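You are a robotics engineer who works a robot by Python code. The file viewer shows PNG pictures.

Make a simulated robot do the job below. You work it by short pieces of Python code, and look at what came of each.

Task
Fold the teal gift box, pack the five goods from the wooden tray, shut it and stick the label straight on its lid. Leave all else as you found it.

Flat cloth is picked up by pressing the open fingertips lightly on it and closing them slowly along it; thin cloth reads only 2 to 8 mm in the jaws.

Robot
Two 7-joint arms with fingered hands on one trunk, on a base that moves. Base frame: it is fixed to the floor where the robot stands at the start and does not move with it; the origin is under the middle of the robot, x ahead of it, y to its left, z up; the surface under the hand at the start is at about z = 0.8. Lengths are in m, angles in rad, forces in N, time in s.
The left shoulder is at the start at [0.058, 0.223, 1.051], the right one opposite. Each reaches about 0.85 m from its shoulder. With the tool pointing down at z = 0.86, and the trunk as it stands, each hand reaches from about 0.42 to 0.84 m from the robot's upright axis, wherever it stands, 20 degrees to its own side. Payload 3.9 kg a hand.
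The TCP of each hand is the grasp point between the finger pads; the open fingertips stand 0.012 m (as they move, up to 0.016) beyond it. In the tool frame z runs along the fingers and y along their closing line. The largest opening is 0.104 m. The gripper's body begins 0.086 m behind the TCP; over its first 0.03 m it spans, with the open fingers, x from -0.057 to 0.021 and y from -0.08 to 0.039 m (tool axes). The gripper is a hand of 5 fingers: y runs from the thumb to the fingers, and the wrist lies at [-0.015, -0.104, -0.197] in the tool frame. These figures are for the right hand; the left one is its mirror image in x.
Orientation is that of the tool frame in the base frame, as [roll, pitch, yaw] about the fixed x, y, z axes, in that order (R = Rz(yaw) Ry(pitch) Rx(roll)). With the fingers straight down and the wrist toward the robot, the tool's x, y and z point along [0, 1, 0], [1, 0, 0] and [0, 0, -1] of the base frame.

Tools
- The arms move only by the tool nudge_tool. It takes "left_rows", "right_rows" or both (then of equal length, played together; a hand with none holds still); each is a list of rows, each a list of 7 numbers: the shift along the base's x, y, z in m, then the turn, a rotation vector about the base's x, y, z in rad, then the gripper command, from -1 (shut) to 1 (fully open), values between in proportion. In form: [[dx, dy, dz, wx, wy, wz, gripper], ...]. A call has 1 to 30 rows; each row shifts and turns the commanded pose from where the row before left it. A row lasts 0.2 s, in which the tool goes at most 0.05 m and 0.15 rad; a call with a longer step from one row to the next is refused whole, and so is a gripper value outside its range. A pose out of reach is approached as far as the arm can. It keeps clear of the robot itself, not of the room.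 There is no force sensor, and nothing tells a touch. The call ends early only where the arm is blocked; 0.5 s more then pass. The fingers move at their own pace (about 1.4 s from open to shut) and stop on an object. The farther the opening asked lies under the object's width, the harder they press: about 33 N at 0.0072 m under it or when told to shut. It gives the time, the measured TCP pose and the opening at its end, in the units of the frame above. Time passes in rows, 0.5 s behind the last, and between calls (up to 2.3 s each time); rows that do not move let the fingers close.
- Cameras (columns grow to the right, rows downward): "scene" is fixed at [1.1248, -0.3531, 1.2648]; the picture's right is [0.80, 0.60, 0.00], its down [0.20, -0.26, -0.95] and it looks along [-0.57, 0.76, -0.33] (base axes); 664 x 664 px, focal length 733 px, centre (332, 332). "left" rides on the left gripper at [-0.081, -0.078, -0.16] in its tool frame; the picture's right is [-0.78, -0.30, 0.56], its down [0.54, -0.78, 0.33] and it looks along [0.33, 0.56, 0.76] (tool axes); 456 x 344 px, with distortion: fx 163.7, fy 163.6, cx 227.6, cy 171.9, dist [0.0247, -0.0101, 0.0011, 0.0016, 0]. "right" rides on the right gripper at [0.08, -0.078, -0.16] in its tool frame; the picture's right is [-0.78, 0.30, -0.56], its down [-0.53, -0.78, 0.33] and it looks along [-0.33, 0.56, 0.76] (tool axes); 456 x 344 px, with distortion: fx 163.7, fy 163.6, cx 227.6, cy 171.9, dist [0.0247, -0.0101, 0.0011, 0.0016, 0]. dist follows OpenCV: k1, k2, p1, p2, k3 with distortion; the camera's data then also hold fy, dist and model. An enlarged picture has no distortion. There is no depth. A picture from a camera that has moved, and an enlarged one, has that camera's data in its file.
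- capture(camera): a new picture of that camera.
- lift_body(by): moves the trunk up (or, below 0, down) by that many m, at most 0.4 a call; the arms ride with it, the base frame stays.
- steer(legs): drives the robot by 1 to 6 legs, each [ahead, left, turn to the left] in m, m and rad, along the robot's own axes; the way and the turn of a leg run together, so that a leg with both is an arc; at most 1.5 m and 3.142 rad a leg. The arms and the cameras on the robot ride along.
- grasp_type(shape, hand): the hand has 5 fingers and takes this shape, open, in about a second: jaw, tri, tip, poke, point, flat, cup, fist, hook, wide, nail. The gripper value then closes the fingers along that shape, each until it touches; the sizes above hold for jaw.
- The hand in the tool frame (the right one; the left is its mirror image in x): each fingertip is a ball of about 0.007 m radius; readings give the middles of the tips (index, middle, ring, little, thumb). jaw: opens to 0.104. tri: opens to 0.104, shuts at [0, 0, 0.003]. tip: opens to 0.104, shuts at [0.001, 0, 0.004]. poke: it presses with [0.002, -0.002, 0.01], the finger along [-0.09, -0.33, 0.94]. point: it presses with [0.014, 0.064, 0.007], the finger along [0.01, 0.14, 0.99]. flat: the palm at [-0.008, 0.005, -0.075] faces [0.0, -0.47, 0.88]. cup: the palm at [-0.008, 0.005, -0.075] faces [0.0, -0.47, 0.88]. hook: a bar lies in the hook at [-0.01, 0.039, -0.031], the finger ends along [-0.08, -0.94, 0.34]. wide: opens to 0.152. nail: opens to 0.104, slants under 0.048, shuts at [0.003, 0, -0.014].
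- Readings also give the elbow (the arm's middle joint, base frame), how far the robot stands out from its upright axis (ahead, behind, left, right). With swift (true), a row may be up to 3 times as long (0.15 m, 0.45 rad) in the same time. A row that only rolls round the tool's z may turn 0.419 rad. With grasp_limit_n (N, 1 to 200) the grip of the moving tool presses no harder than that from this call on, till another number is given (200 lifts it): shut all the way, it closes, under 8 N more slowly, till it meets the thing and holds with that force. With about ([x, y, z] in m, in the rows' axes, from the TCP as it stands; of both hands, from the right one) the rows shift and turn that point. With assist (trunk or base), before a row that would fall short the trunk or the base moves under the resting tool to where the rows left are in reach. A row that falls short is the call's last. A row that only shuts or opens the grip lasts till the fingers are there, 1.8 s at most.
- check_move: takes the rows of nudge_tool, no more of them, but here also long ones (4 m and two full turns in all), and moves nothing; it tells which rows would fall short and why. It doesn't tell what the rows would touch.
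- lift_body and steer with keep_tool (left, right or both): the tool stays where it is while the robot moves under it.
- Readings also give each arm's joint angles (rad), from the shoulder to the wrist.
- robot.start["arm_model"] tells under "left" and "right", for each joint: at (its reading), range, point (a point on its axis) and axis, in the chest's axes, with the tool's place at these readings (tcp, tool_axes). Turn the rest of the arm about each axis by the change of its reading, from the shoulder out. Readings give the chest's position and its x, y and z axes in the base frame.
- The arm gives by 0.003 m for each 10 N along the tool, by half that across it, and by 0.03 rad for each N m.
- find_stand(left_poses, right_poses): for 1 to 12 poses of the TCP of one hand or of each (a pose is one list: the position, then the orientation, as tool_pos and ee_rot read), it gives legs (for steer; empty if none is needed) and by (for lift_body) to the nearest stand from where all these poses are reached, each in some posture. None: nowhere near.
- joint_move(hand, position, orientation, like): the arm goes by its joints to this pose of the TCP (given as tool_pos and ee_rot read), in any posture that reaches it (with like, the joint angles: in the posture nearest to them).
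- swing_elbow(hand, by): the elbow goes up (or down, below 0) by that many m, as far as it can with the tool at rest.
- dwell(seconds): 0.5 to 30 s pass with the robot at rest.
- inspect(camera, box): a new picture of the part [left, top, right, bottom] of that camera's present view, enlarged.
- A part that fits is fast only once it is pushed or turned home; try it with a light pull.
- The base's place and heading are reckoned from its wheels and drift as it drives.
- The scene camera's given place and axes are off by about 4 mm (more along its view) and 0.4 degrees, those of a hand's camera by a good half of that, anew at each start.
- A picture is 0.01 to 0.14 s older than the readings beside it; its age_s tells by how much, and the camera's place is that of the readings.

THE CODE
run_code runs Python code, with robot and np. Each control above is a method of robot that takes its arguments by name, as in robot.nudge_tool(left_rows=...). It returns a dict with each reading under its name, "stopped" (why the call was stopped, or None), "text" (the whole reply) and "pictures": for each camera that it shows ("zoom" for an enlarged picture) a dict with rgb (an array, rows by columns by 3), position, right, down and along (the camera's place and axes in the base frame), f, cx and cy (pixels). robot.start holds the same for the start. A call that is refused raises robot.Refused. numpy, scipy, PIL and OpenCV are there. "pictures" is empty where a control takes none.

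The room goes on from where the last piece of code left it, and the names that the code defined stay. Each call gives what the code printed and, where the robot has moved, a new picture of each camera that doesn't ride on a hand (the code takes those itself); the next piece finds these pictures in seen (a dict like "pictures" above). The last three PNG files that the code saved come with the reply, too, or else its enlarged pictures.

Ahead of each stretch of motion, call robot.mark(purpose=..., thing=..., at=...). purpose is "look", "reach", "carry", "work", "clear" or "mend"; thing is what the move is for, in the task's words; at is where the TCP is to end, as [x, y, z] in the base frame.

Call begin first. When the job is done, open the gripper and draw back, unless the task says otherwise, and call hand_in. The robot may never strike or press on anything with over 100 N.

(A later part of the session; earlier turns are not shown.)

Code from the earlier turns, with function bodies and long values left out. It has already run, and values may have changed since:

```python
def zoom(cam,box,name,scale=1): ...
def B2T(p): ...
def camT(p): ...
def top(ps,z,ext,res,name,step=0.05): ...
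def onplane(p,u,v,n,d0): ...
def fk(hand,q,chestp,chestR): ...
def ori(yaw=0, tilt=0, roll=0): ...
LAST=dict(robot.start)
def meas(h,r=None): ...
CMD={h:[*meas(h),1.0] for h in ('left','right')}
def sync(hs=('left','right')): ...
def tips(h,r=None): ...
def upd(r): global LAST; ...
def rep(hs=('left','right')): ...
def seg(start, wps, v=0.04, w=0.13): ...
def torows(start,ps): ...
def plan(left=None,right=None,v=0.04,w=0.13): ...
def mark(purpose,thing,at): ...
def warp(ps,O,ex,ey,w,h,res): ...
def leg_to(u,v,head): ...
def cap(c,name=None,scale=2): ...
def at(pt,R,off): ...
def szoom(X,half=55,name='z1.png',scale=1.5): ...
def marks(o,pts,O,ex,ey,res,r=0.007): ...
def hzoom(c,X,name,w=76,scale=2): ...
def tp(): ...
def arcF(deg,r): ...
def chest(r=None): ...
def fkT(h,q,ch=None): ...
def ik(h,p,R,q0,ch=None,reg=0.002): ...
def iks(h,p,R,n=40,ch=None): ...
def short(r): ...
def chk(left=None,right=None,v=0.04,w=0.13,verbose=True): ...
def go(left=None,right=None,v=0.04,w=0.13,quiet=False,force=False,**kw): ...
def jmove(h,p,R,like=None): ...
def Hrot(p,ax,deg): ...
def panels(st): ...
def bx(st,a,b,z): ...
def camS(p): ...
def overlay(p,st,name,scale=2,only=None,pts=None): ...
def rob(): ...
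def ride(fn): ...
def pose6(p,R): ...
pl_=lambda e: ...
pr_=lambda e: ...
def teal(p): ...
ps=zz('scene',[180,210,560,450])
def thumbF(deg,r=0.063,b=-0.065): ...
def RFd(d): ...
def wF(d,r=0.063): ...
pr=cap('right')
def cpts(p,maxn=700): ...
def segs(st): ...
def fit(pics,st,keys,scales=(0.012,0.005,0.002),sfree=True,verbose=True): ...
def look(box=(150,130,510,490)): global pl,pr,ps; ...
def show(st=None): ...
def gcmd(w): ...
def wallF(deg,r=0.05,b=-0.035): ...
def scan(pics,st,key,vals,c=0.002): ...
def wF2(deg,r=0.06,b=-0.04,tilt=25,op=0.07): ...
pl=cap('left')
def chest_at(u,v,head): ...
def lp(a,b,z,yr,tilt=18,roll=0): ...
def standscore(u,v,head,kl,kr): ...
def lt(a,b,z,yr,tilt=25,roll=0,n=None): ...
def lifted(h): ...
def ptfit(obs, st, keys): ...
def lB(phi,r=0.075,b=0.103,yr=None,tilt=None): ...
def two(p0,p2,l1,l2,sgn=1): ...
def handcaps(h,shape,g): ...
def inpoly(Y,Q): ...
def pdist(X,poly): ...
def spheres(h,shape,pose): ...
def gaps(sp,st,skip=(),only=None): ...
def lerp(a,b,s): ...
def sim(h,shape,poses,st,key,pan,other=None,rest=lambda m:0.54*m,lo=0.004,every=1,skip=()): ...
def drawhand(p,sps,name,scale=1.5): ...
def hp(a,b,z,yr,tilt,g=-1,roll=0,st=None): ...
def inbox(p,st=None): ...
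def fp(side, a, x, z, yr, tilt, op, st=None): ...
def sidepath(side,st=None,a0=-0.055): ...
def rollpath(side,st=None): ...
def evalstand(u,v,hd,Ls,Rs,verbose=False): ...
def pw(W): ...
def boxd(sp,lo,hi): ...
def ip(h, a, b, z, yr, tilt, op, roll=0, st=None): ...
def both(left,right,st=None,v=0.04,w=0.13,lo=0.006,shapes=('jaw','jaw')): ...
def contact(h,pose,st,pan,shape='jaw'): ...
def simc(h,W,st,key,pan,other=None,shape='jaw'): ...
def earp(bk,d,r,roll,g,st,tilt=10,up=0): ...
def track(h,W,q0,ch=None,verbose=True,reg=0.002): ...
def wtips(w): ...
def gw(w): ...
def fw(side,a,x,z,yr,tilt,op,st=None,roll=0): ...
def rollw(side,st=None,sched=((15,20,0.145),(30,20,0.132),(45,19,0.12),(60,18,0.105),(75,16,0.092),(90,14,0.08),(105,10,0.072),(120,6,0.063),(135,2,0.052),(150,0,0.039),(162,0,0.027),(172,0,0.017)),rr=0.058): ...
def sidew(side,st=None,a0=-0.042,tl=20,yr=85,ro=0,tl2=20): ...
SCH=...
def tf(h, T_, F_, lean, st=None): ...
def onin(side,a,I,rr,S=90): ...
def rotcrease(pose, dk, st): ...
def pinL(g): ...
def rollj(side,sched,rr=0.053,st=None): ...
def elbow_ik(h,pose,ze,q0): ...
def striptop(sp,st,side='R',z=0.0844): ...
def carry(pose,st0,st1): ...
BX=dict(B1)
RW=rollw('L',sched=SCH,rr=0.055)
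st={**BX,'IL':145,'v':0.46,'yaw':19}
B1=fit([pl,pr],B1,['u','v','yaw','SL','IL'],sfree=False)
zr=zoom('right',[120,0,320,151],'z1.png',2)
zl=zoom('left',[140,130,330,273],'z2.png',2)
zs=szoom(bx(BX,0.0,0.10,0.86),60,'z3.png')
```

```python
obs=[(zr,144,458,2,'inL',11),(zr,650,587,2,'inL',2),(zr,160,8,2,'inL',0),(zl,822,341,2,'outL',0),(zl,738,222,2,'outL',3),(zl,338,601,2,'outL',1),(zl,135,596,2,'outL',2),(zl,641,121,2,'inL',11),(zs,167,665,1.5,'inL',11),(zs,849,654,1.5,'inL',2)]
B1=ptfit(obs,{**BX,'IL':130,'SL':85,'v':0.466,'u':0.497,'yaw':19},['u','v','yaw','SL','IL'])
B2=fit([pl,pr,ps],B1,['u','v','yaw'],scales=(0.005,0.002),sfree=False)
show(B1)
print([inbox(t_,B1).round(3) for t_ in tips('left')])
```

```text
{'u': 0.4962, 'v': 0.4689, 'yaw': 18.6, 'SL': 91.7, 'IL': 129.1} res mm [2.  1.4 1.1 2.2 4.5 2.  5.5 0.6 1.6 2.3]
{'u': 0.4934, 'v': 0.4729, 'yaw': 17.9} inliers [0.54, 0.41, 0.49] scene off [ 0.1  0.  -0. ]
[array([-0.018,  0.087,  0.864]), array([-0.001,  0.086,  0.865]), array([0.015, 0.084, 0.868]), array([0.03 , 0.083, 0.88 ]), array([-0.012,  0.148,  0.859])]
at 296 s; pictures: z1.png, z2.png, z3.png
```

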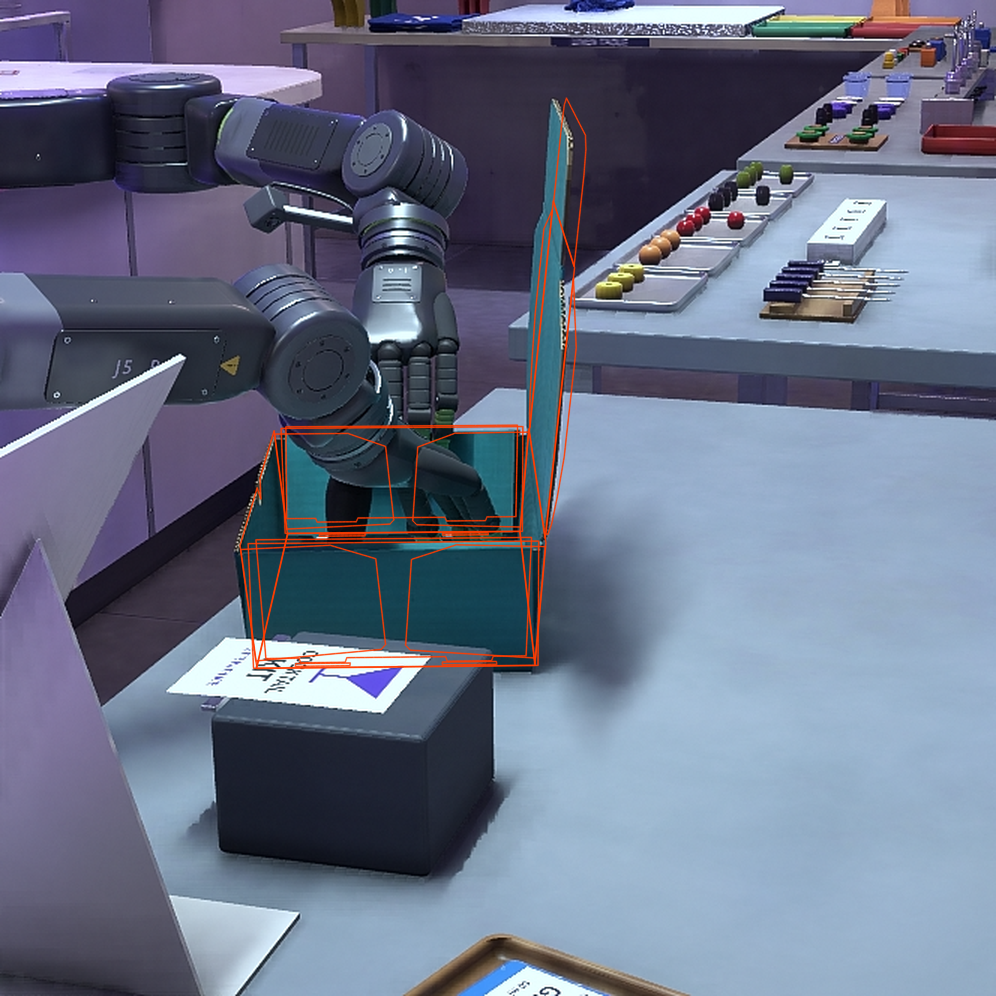

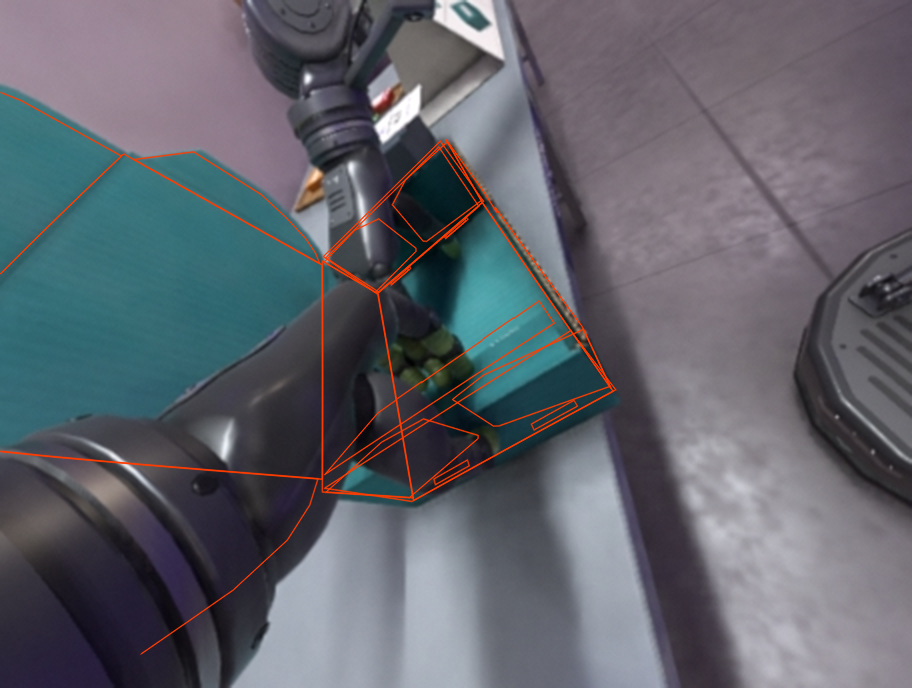

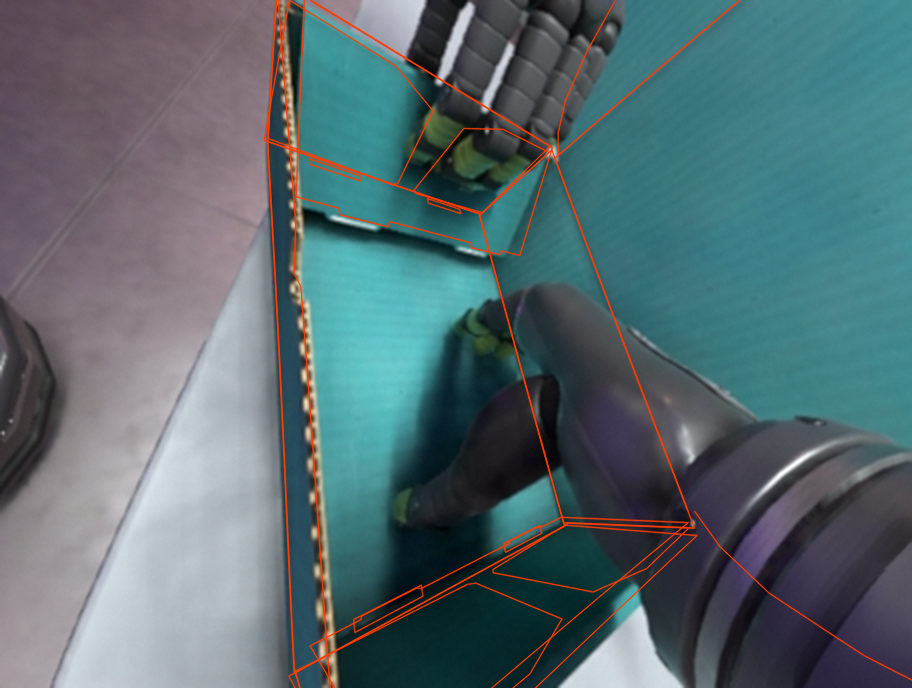

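```python
BX.update(u=0.495,v=0.470,yaw=18.3,SL=90,IL=130)
RW=rollw('L',sched=SCH,rr=0.054)
pw(RW[9:])
fin=(RW[-1][0]+bx(BX,0,0.004,0)-bx(BX,0,0,0),RW[-1][1],-1,3)
print(inbox(fin[0],BX).round(4))
mark('work','left side wall of the teal gift box',fin[0])
go(left=RW[9:]+[fin],v=0.02)
rep(['right'])
look()
zr=zoom('right',[120,0,320,151],'z1.png',2)
zl=zoom('left',[140,130,330,273],'z2.png',2)
zs=szoom(bx(BX,0.0,0.10,0.86),60,'z3.png')
```

```text
[-0.011  0.108  0.855] yr -90 tilt 2 g -0.42 ()
[-0.011   0.1119  0.8448] yr -90 tilt 0 g -0.57 ()
[-0.011   0.1163  0.8379] yr -90 tilt 0 g -0.70 ()
[-0.011   0.1206  0.8337] yr -90 tilt 0 g -0.82 ()
[-0.011   0.1246  0.8337]
t 298.2 stopped: None
left pos [0.4454 0.5792 0.8365] err mm [-0.1 -5.6  2.8] rot err [-0.001  0.002 -0.002] w 0.0214 elbow [0.17 0.84 1.06] q [ 1.75  0.36 -1.66  1.22  2.07 -1.01 -0.81]
t 298.2 stopped: None
right pos [0.5097 0.4322 0.8133] err mm [ 3.  -0.8  8.3] rot err [ 0.011 -0.008 -0.   ] w 0.0935 elbow [0.3  0.09 1.05] q [ 1.74  0.76 -1.72  1.44  1.9  -0.82 -0.5 ]
at 300 s; pictures: scene, z1.png, z2.png, z3.png
```

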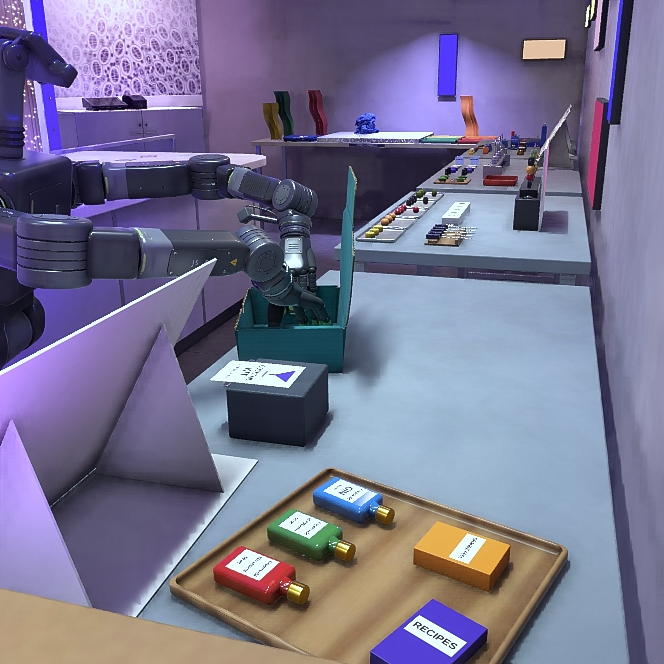

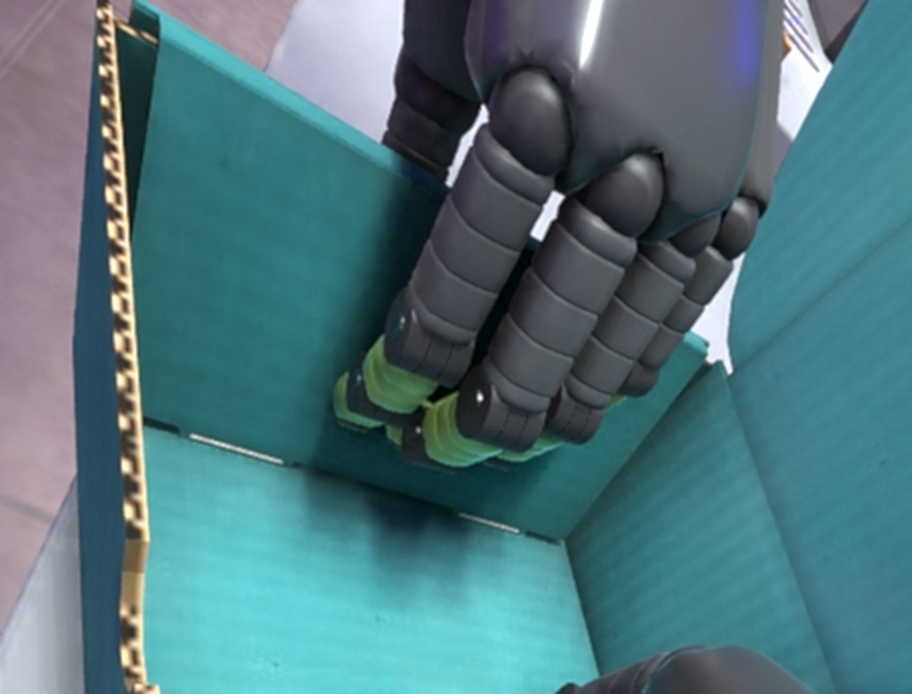

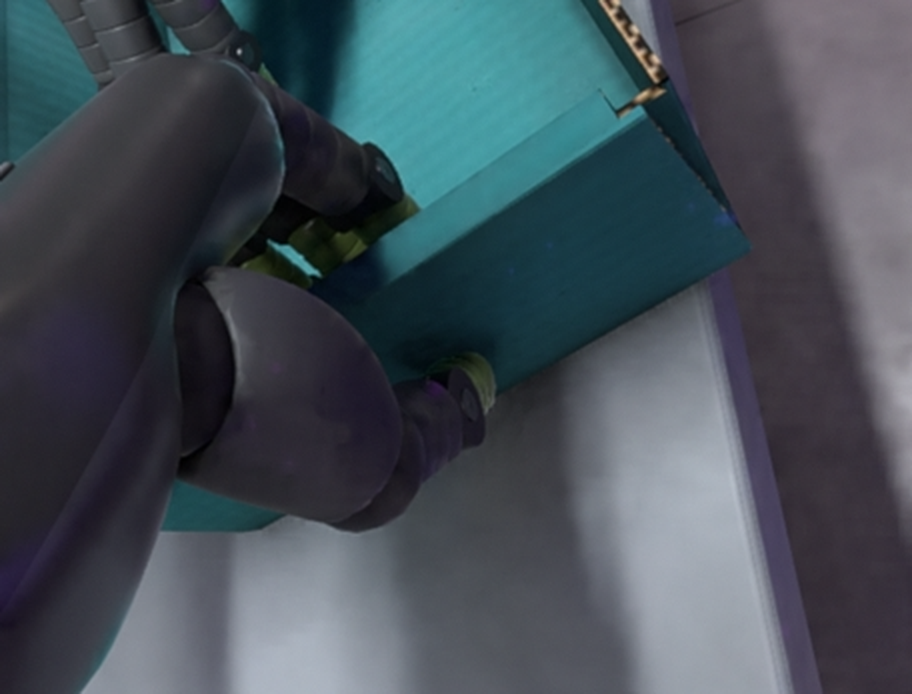

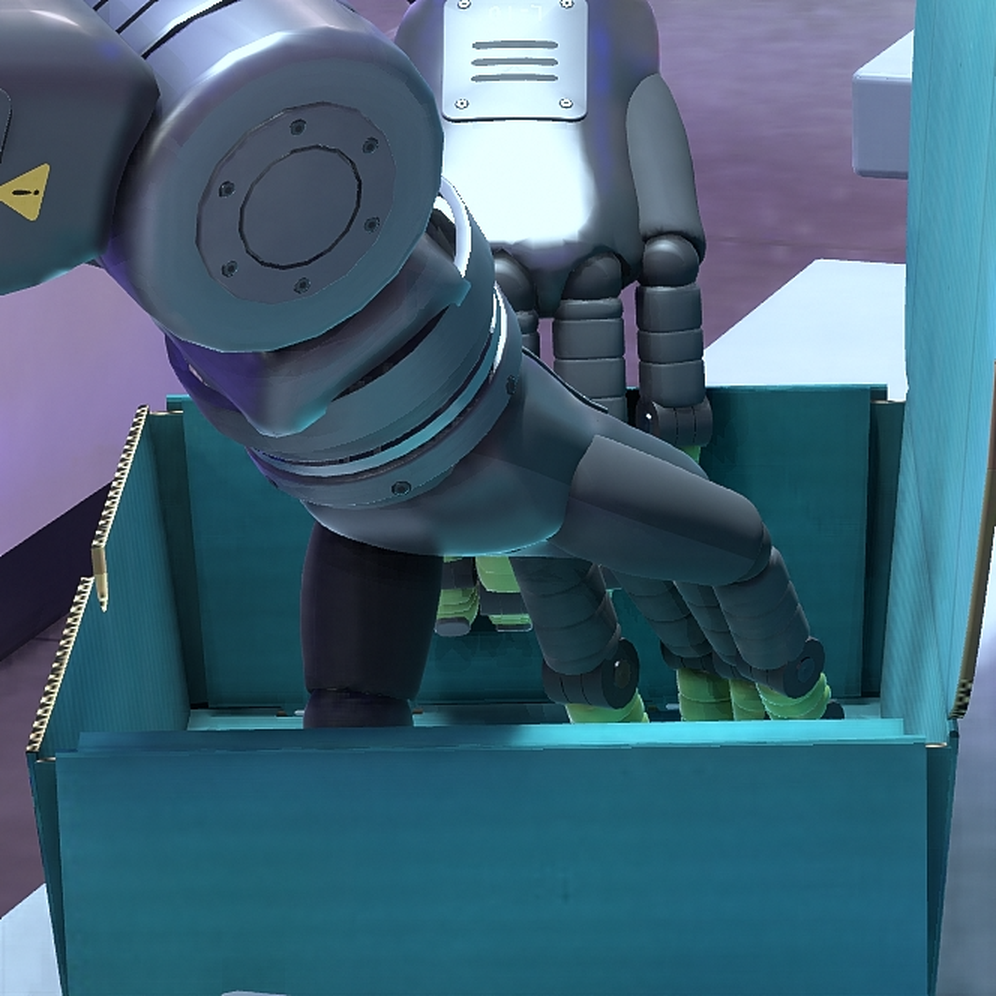

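```python
p,R_,g=CMD['left']
mark('work','left side wall of the teal gift box',p+[0,0,0.006])
go(left=[(p+[0,0,0.003],R_,-1,1),(p+[0,0,0.006],R_,-1,2)],v=0.02)
rep(['right'])
zr=zoom('right',[120,0,320,151],'z1.png',2)
zl=zoom('left',[140,130,330,273],'z2.png',2)
```

```text
t 301.4 stopped: None
left pos [0.4446 0.5821 0.8357] err mm [-0.8 -2.7 -4. ] rot err [ 0.003  0.005 -0.   ] w 0.0073 elbow [0.16 0.84 1.06] q [ 1.75  0.36 -1.66  1.22  2.07 -1.02 -0.81]
t 301.4 stopped: None
right pos [0.51   0.433  0.8135] err mm [ 3.4 -0.1  8.5] rot err [ 0.014 -0.008 -0.007] w 0.0932 elbow [0.3  0.09 1.05] q [ 1.74  0.76 -1.72  1.44  1.89 -0.81 -0.49]
at 302 s; pictures: scene, z1.png, z2.png
```

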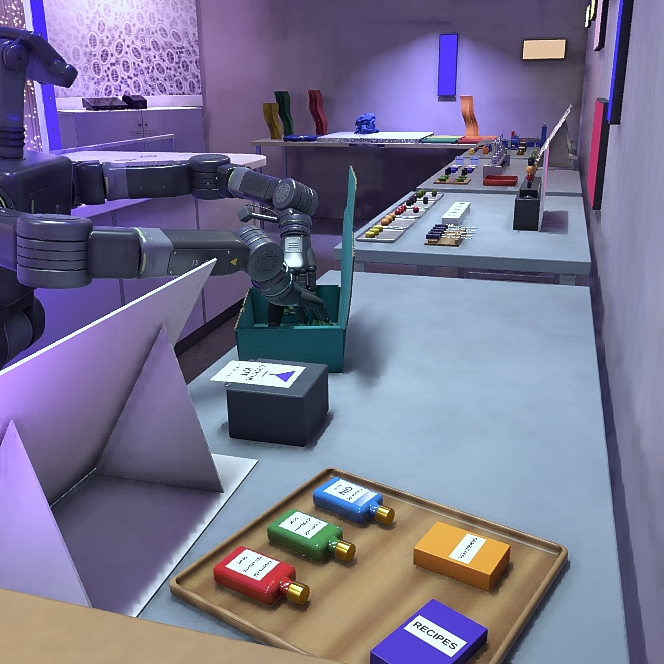

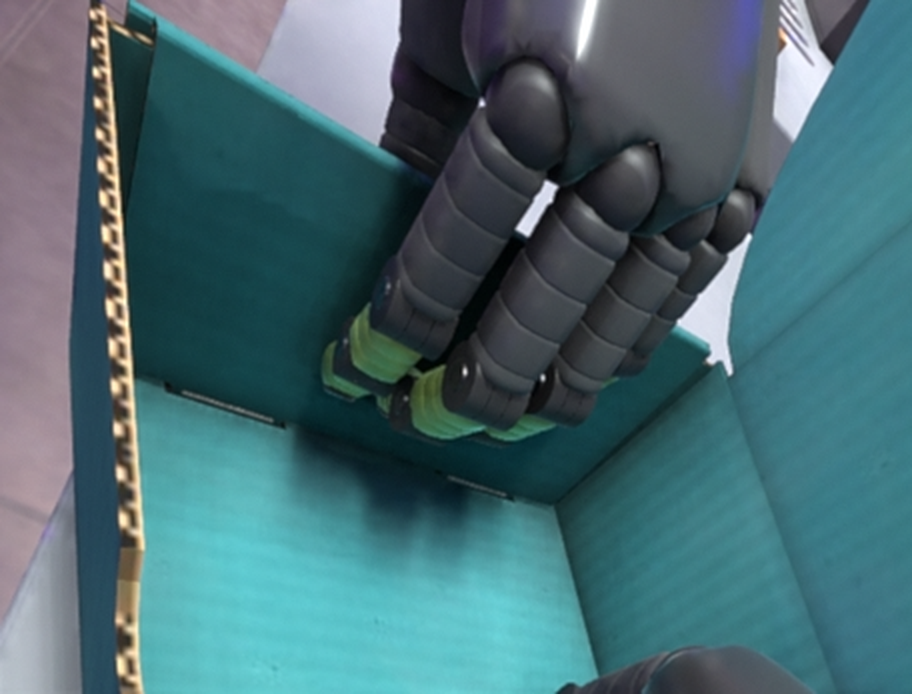

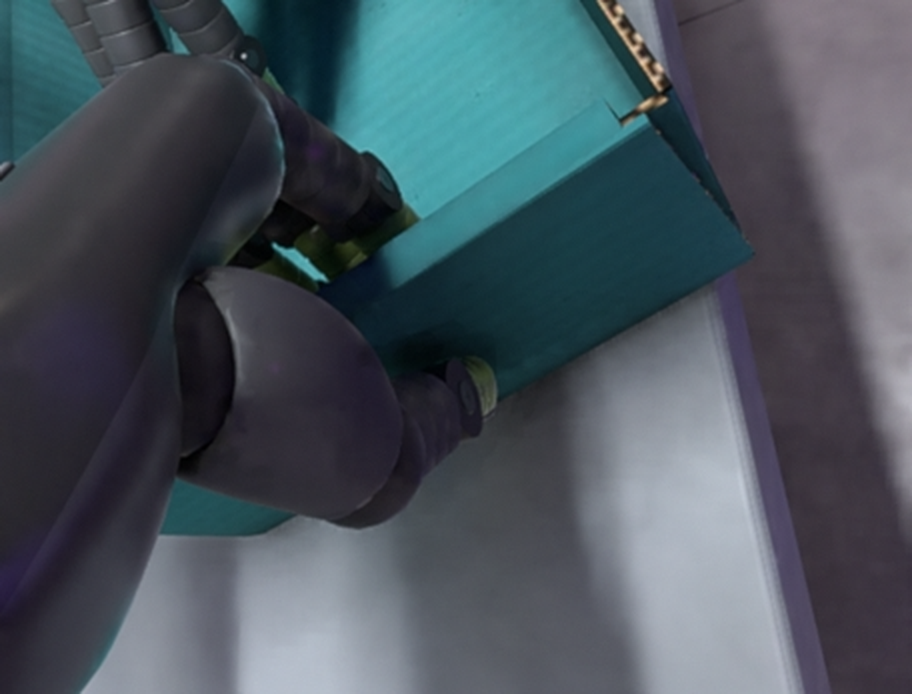

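```python
z1=hzoom('right',bx(BX,-0.045,0.123,0.803),'z1.png',50)
z2=hzoom('right',bx(BX,0.045,0.123,0.803),'z2.png',50)
z3=hzoom('left',bx(BX,0.0,-0.123,0.803),'z3.png',76)
```

```text
at 306 s; pictures: z1.png, z2.png, z3.png
```

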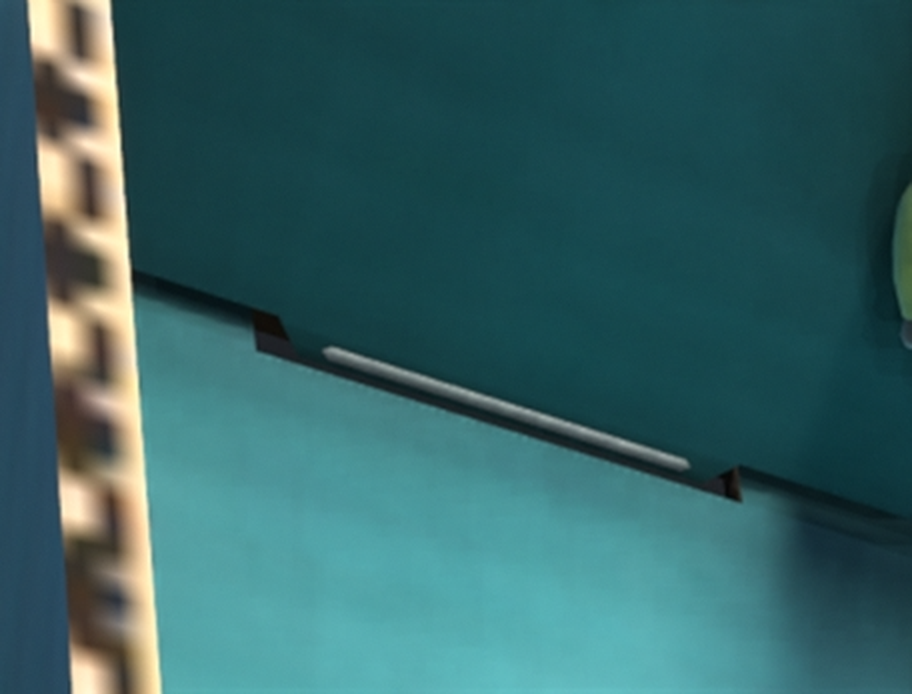

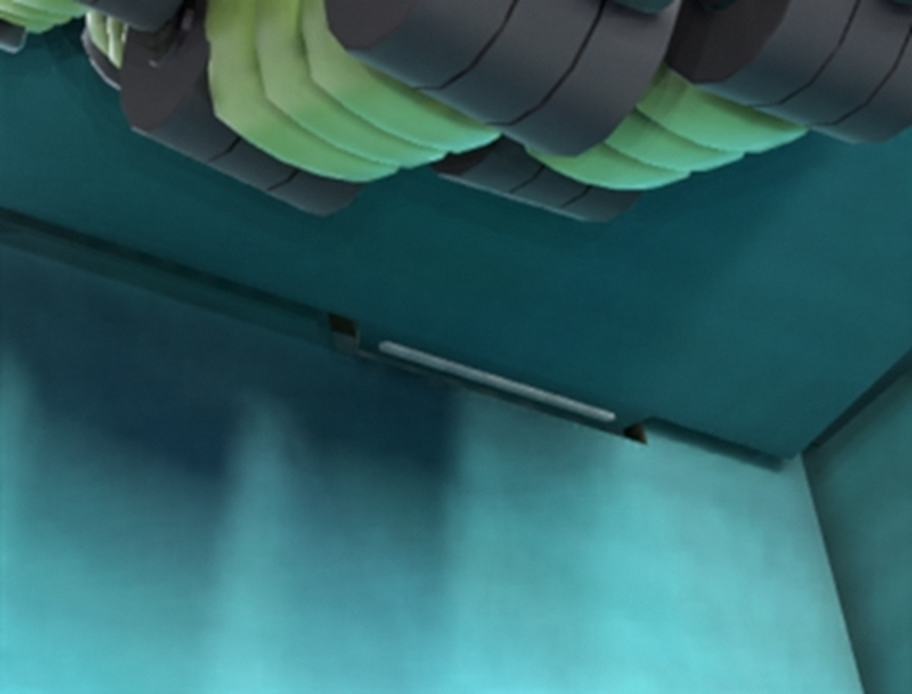

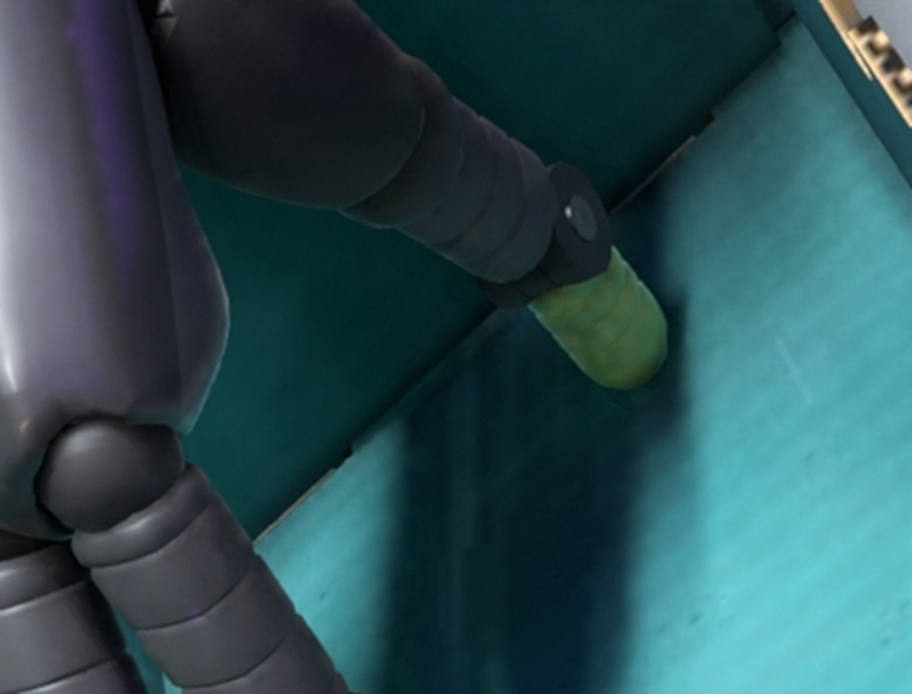

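```python
BX.update(SL=90,IL=180)
look(); B1=fit([pl,pr,ps],BX,['u','v','yaw','F','Bk'],sfree=False); show(B1)
print(inbox(meas('left')[0],B1),[inbox(t_,B1).round(3) for t_ in tips('left')])
oth=spheres('right','jaw',(*meas('right'),1))
for ro in (0,15,25,33,38):
  for z in (0.827,0.822):
    w_=hp(0.0,0.126,z,-90,0,gw(0.008),ro,B1); sp=spheres('left','wide',w_); G_=gaps(sp,B1)
    print(ro,z,{k:(round(v[0]*1000),str(v[1])) for k,v in G_.items() if v[0]<0.012 and k not in('inL','outL','earFL','earBL')}, w_[1][:,2].round(2))
```

```text
{'u': 0.4965, 'v': 0.4704, 'yaw': 18.8, 'F': 85.1, 'Bk': 86.6} inliers [0.5, 0.47, 0.53] scene off [ 0.  -0.  -0.1]
[-0.0131  0.1225  0.8357] [array([-0.02 ,  0.114,  0.832]), array([-0.003,  0.113,  0.833]), array([0.014, 0.113, 0.837]), array([0.029, 0.113, 0.848]), array([-0.013,  0.132,  0.835])]
0 0.827 {} [ 0.  0. -1.]
0 0.822 {'base': (8, 't1'), 'table': (10, 'tt')} [ 0.  0. -1.]
15 0.827 {'base': (12, 't0')} [ 0.25  0.08 -0.97]
15 0.822 {'base': (7, 't0'), 'table': (9, 't0')} [ 0.25  0.08 -0.97]
25 0.827 {'base': (11, 't0')} [ 0.4   0.14 -0.91]
25 0.822 {'base': (6, 't0'), 'table': (8, 't0')} [ 0.4   0.14 -0.91]
33 0.827 {'base': (10, 't0')} [ 0.52  0.18 -0.84]
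33 0.822 {'base': (5, 't0'), 'table': (8, 't0')} [ 0.52  0.18 -0.84]
38 0.827 {'base': (10, 't0')} [ 0.58  0.2  -0.79]
38 0.822 {'base': (5, 't0'), 'table': (8, 't0')} [ 0.58  0.2  -0.79]
at 308 s; pictures: z1.png, z2.png, z3.png
```

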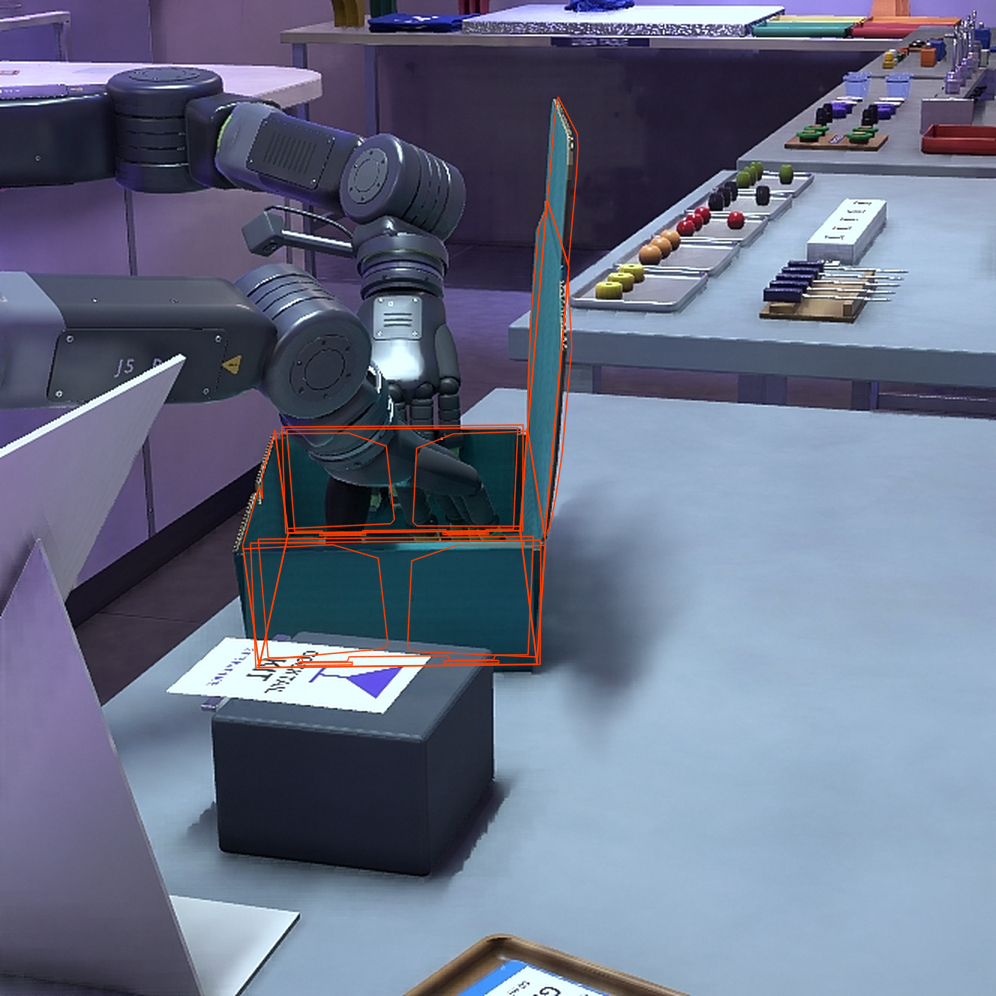

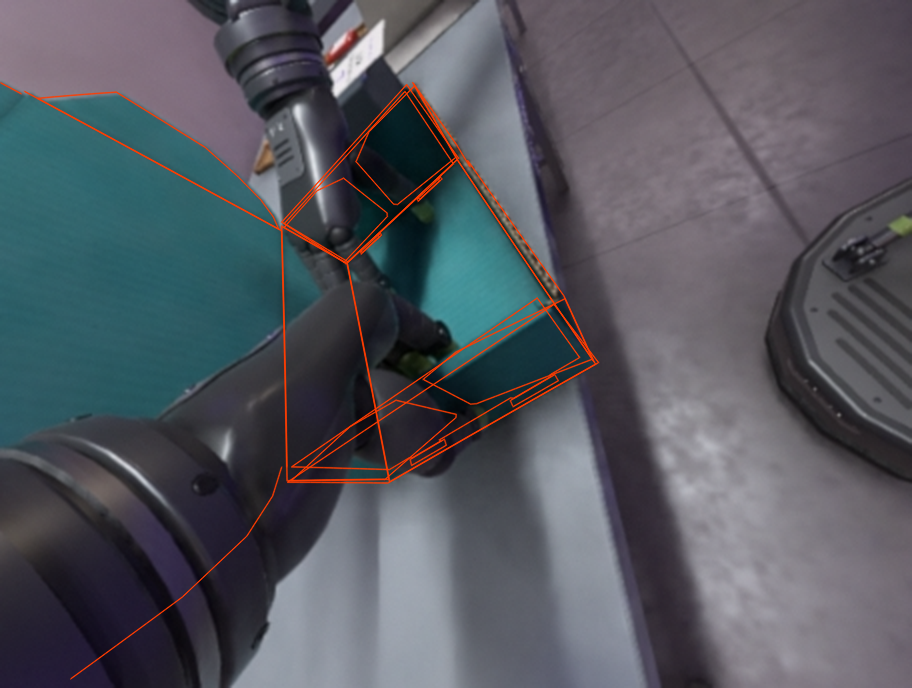

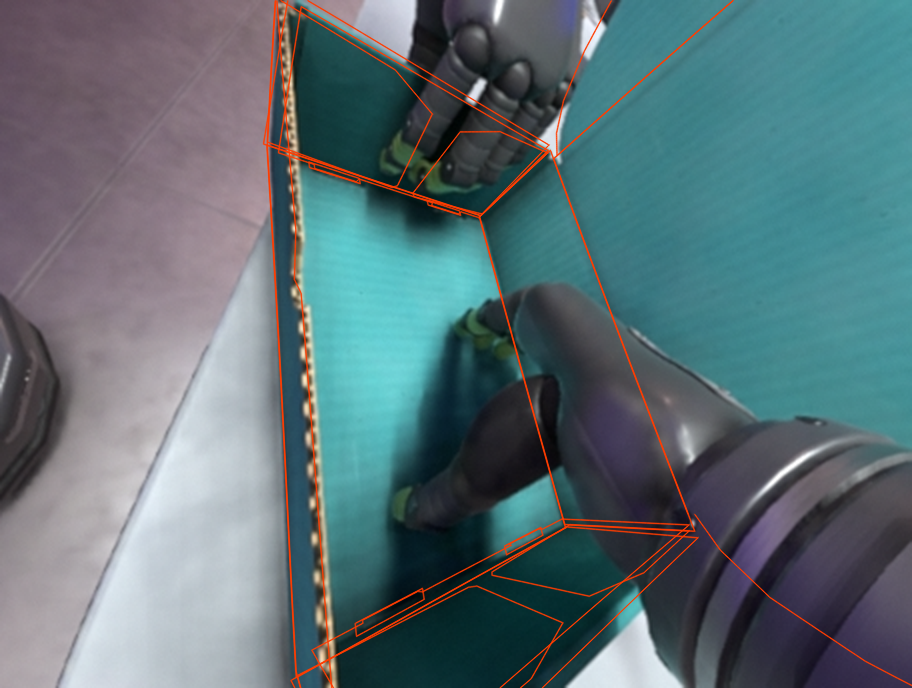

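```python
BX=dict(B1); 
p=meas('left')[0]; d=inbox(p,BX)[1]-0.1255; sh=bx(BX,0,d,0)-bx(BX,0,0,0); BX['u']+=sh[0]; BX['v']+=sh[1]; BX['yaw']=18.5
print(inbox(p,BX),BX['u'],BX['v'])
for ro in (0,20,28,35,40):
  for z in (0.83,0.822):
    w_=hp(0.003,0.1255,z,-90,0,gw(0.008),ro); sp=spheres('left','wide',w_)
    N,X,Rr_=sp; m=np.array([n in('palm','thenar') for n in N]); print(ro,z,striptop((np.array(N)[m],X[m],Rr_[m]),BX,'L'))
PR=[hp(-0.009,0.1255,0.835,-90,0,-1,8),hp(-0.004,0.1255,0.829,-90,0,-1,18),hp(0.001,0.1255,0.823,-90,0,-1,28),hp(0.004,0.1255,0.817,-90,0,-1,35)]
track('left',PR,LAST['left_joint angles']); print(chk(PR))
```

```text
[-0.0138  0.1254  0.8357] 0.4974991380531486 0.46760907785492106
0 0.83 {'inner edge': (13, 'palm', [0.046, 0.106, 0.909]), 'outer edge': (12, 'thenar', [0.001, 0.158, 0.894])}
0 0.822 {'inner edge': (7, 'palm', [0.045, 0.11, 0.903]), 'outer edge': (10, 'thenar', [0.001, 0.158, 0.886])}
20 0.83 {'inner edge': (14, 'palm', [-0.038, 0.107, 0.91]), 'outer edge': (11, 'thenar', [-0.021, 0.158, 0.889])}
20 0.822 {'inner edge': (7, 'palm', [-0.038, 0.111, 0.904]), 'outer edge': (10, 'thenar', [-0.023, 0.158, 0.885])}
28 0.83 {'inner edge': (8, 'palm', [-0.049, 0.111, 0.905]), 'outer edge': (10, 'thenar', [-0.029, 0.158, 0.885])}
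28 0.822 {'inner edge': (1, 'palm', [-0.049, 0.114, 0.899]), 'outer edge': (9, 'palm', [-0.05, 0.118, 0.901])}
35 0.83 {'inner edge': (2, 'palm', [-0.058, 0.114, 0.9]), 'outer edge': (10, 'palm', [-0.059, 0.118, 0.902])}
35 0.822 {'inner edge': (-5, 'palm', [-0.059, 0.118, 0.894]), 'outer edge': (3, 'palm', [-0.06, 0.121, 0.896])}
40 0.83 {'inner edge': (-3, 'palm', [-0.065, 0.118, 0.897]), 'outer edge': (5, 'palm', [-0.066, 0.121, 0.898])}
40 0.822 {'inner edge': (-10, 'palm', [-0.066, 0.121, 0.89]), 'outer edge': (-2, 'palm', [-0.066, 0.124, 0.892])}
[ 1.77  0.42 -1.7   1.36  1.94 -0.87 -0.75] 0.0 elbow [0.16 0.85 1.06]
[ 1.8   0.46 -1.76  1.5   1.73 -0.71 -0.64] 0.0 elbow [0.15 0.86 1.07]
[ 1.79  0.5  -1.8   1.62  1.41 -0.59 -0.44] 0.0 elbow [0.14 0.87 1.06]
[ 1.73  0.52 -1.77  1.69  1.11 -0.58 -0.28] 0.0 elbow [0.14 0.88 1.05]
7 rows; every row is in reach
True
at 310 s; pictures: scene
```

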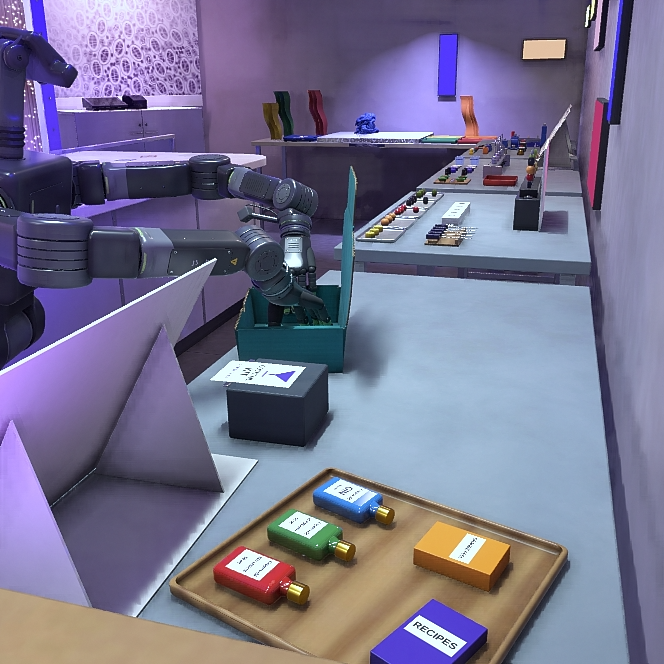

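```python
mark('work','left side wall of the teal gift box',PR[-1][0])
go(left=PR+[hp(0.004,0.1255,0.814,-90,0,-1,35)+(2,)],v=0.02,grasp_limit_n=18)
rep(['right'])
print(inbox(meas('left')[0],BX))
z1=hzoom('right',bx(BX,-0.045,0.123,0.803),'z1.png',50)
z2=hzoom('right',bx(BX,0.045,0.123,0.803),'z2.png',50)
zr=zoom('right',[120,0,320,151],'z3.png',2)
```

```text
t 312.7 stopped: None
left pos [0.4584 0.585  0.8249] err mm [-3.  -2.9 10.9] rot err [-0.    -0.009 -0.006] w 0.0086 elbow [0.14 0.87 1.08] q [ 1.85  0.48 -1.92  1.68  1.12 -0.49 -0.19]
t 312.7 stopped: None
right pos [0.5095 0.4323 0.8136] err mm [ 2.8 -0.7  8.6] rot err [ 0.009 -0.01  -0.005] w 0.0923 elbow [0.3  0.1  1.05] q [ 1.74  0.75 -1.72  1.43  1.89 -0.81 -0.5 ]
[2.000e-04 1.237e-01 8.249e-01]
at 314 s; pictures: scene, z1.png, z2.png, z3.png
```

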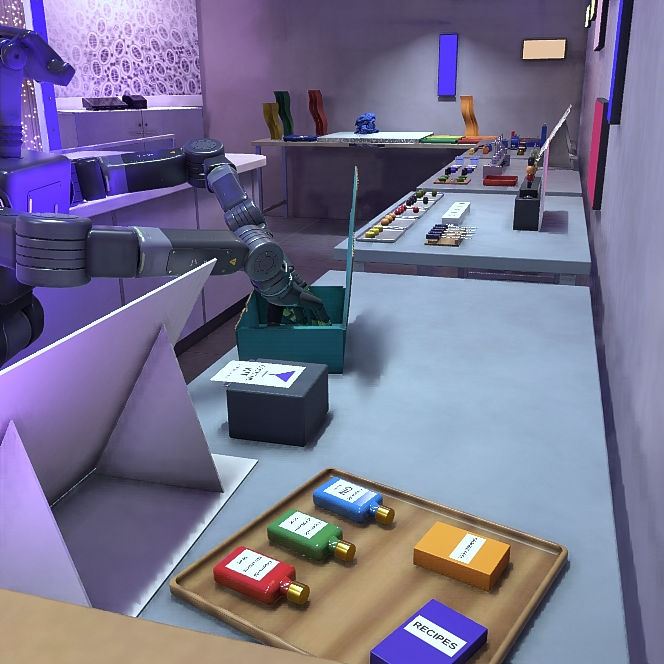

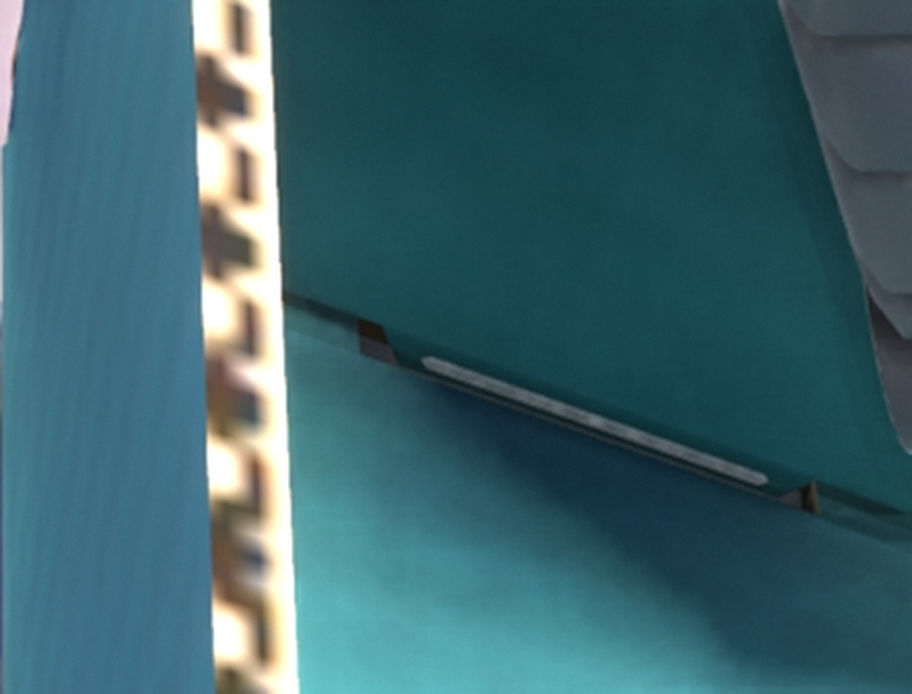

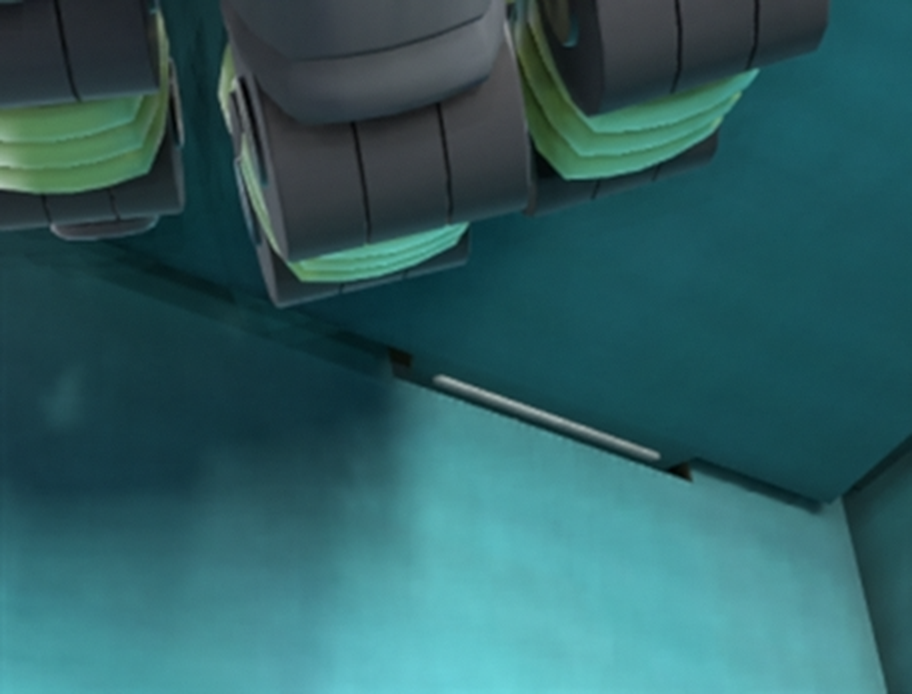

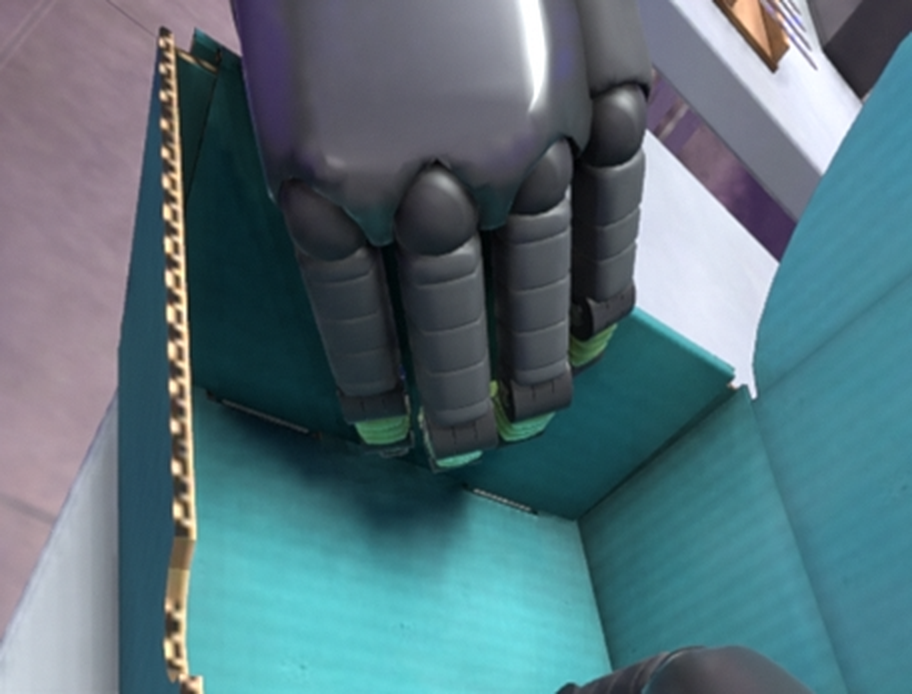

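```python
go(left=[hp(0.004,0.1255,0.811,-90,0,-1,38)+(2,),hp(0.004,0.1255,0.811,-90,0,-1,38)+(1,)],v=0.02,grasp_limit_n=18)
print(inbox(meas('left')[0],BX))
z1=hzoom('right',bx(BX,-0.045,0.123,0.803),'z1.png',50)
z2=hzoom('right',bx(BX,0.045,0.123,0.803),'z2.png',50)
z3=hzoom('left',bx(BX,-0.045,-0.123,0.803),'z3.png',50)
```

```text
t 317.6 stopped: None
left pos [0.4611 0.585  0.8224] err mm [-0.4 -2.9 11.4] rot err [-0.   -0.01  0.  ] w 0.0082 elbow [0.14 0.87 1.07] q [ 1.81  0.49 -1.88  1.71  0.96 -0.51 -0.1 ]
[0.0027 0.1229 0.8224]
at 320 s; pictures: scene, z1.png, z2.png, z3.png
```

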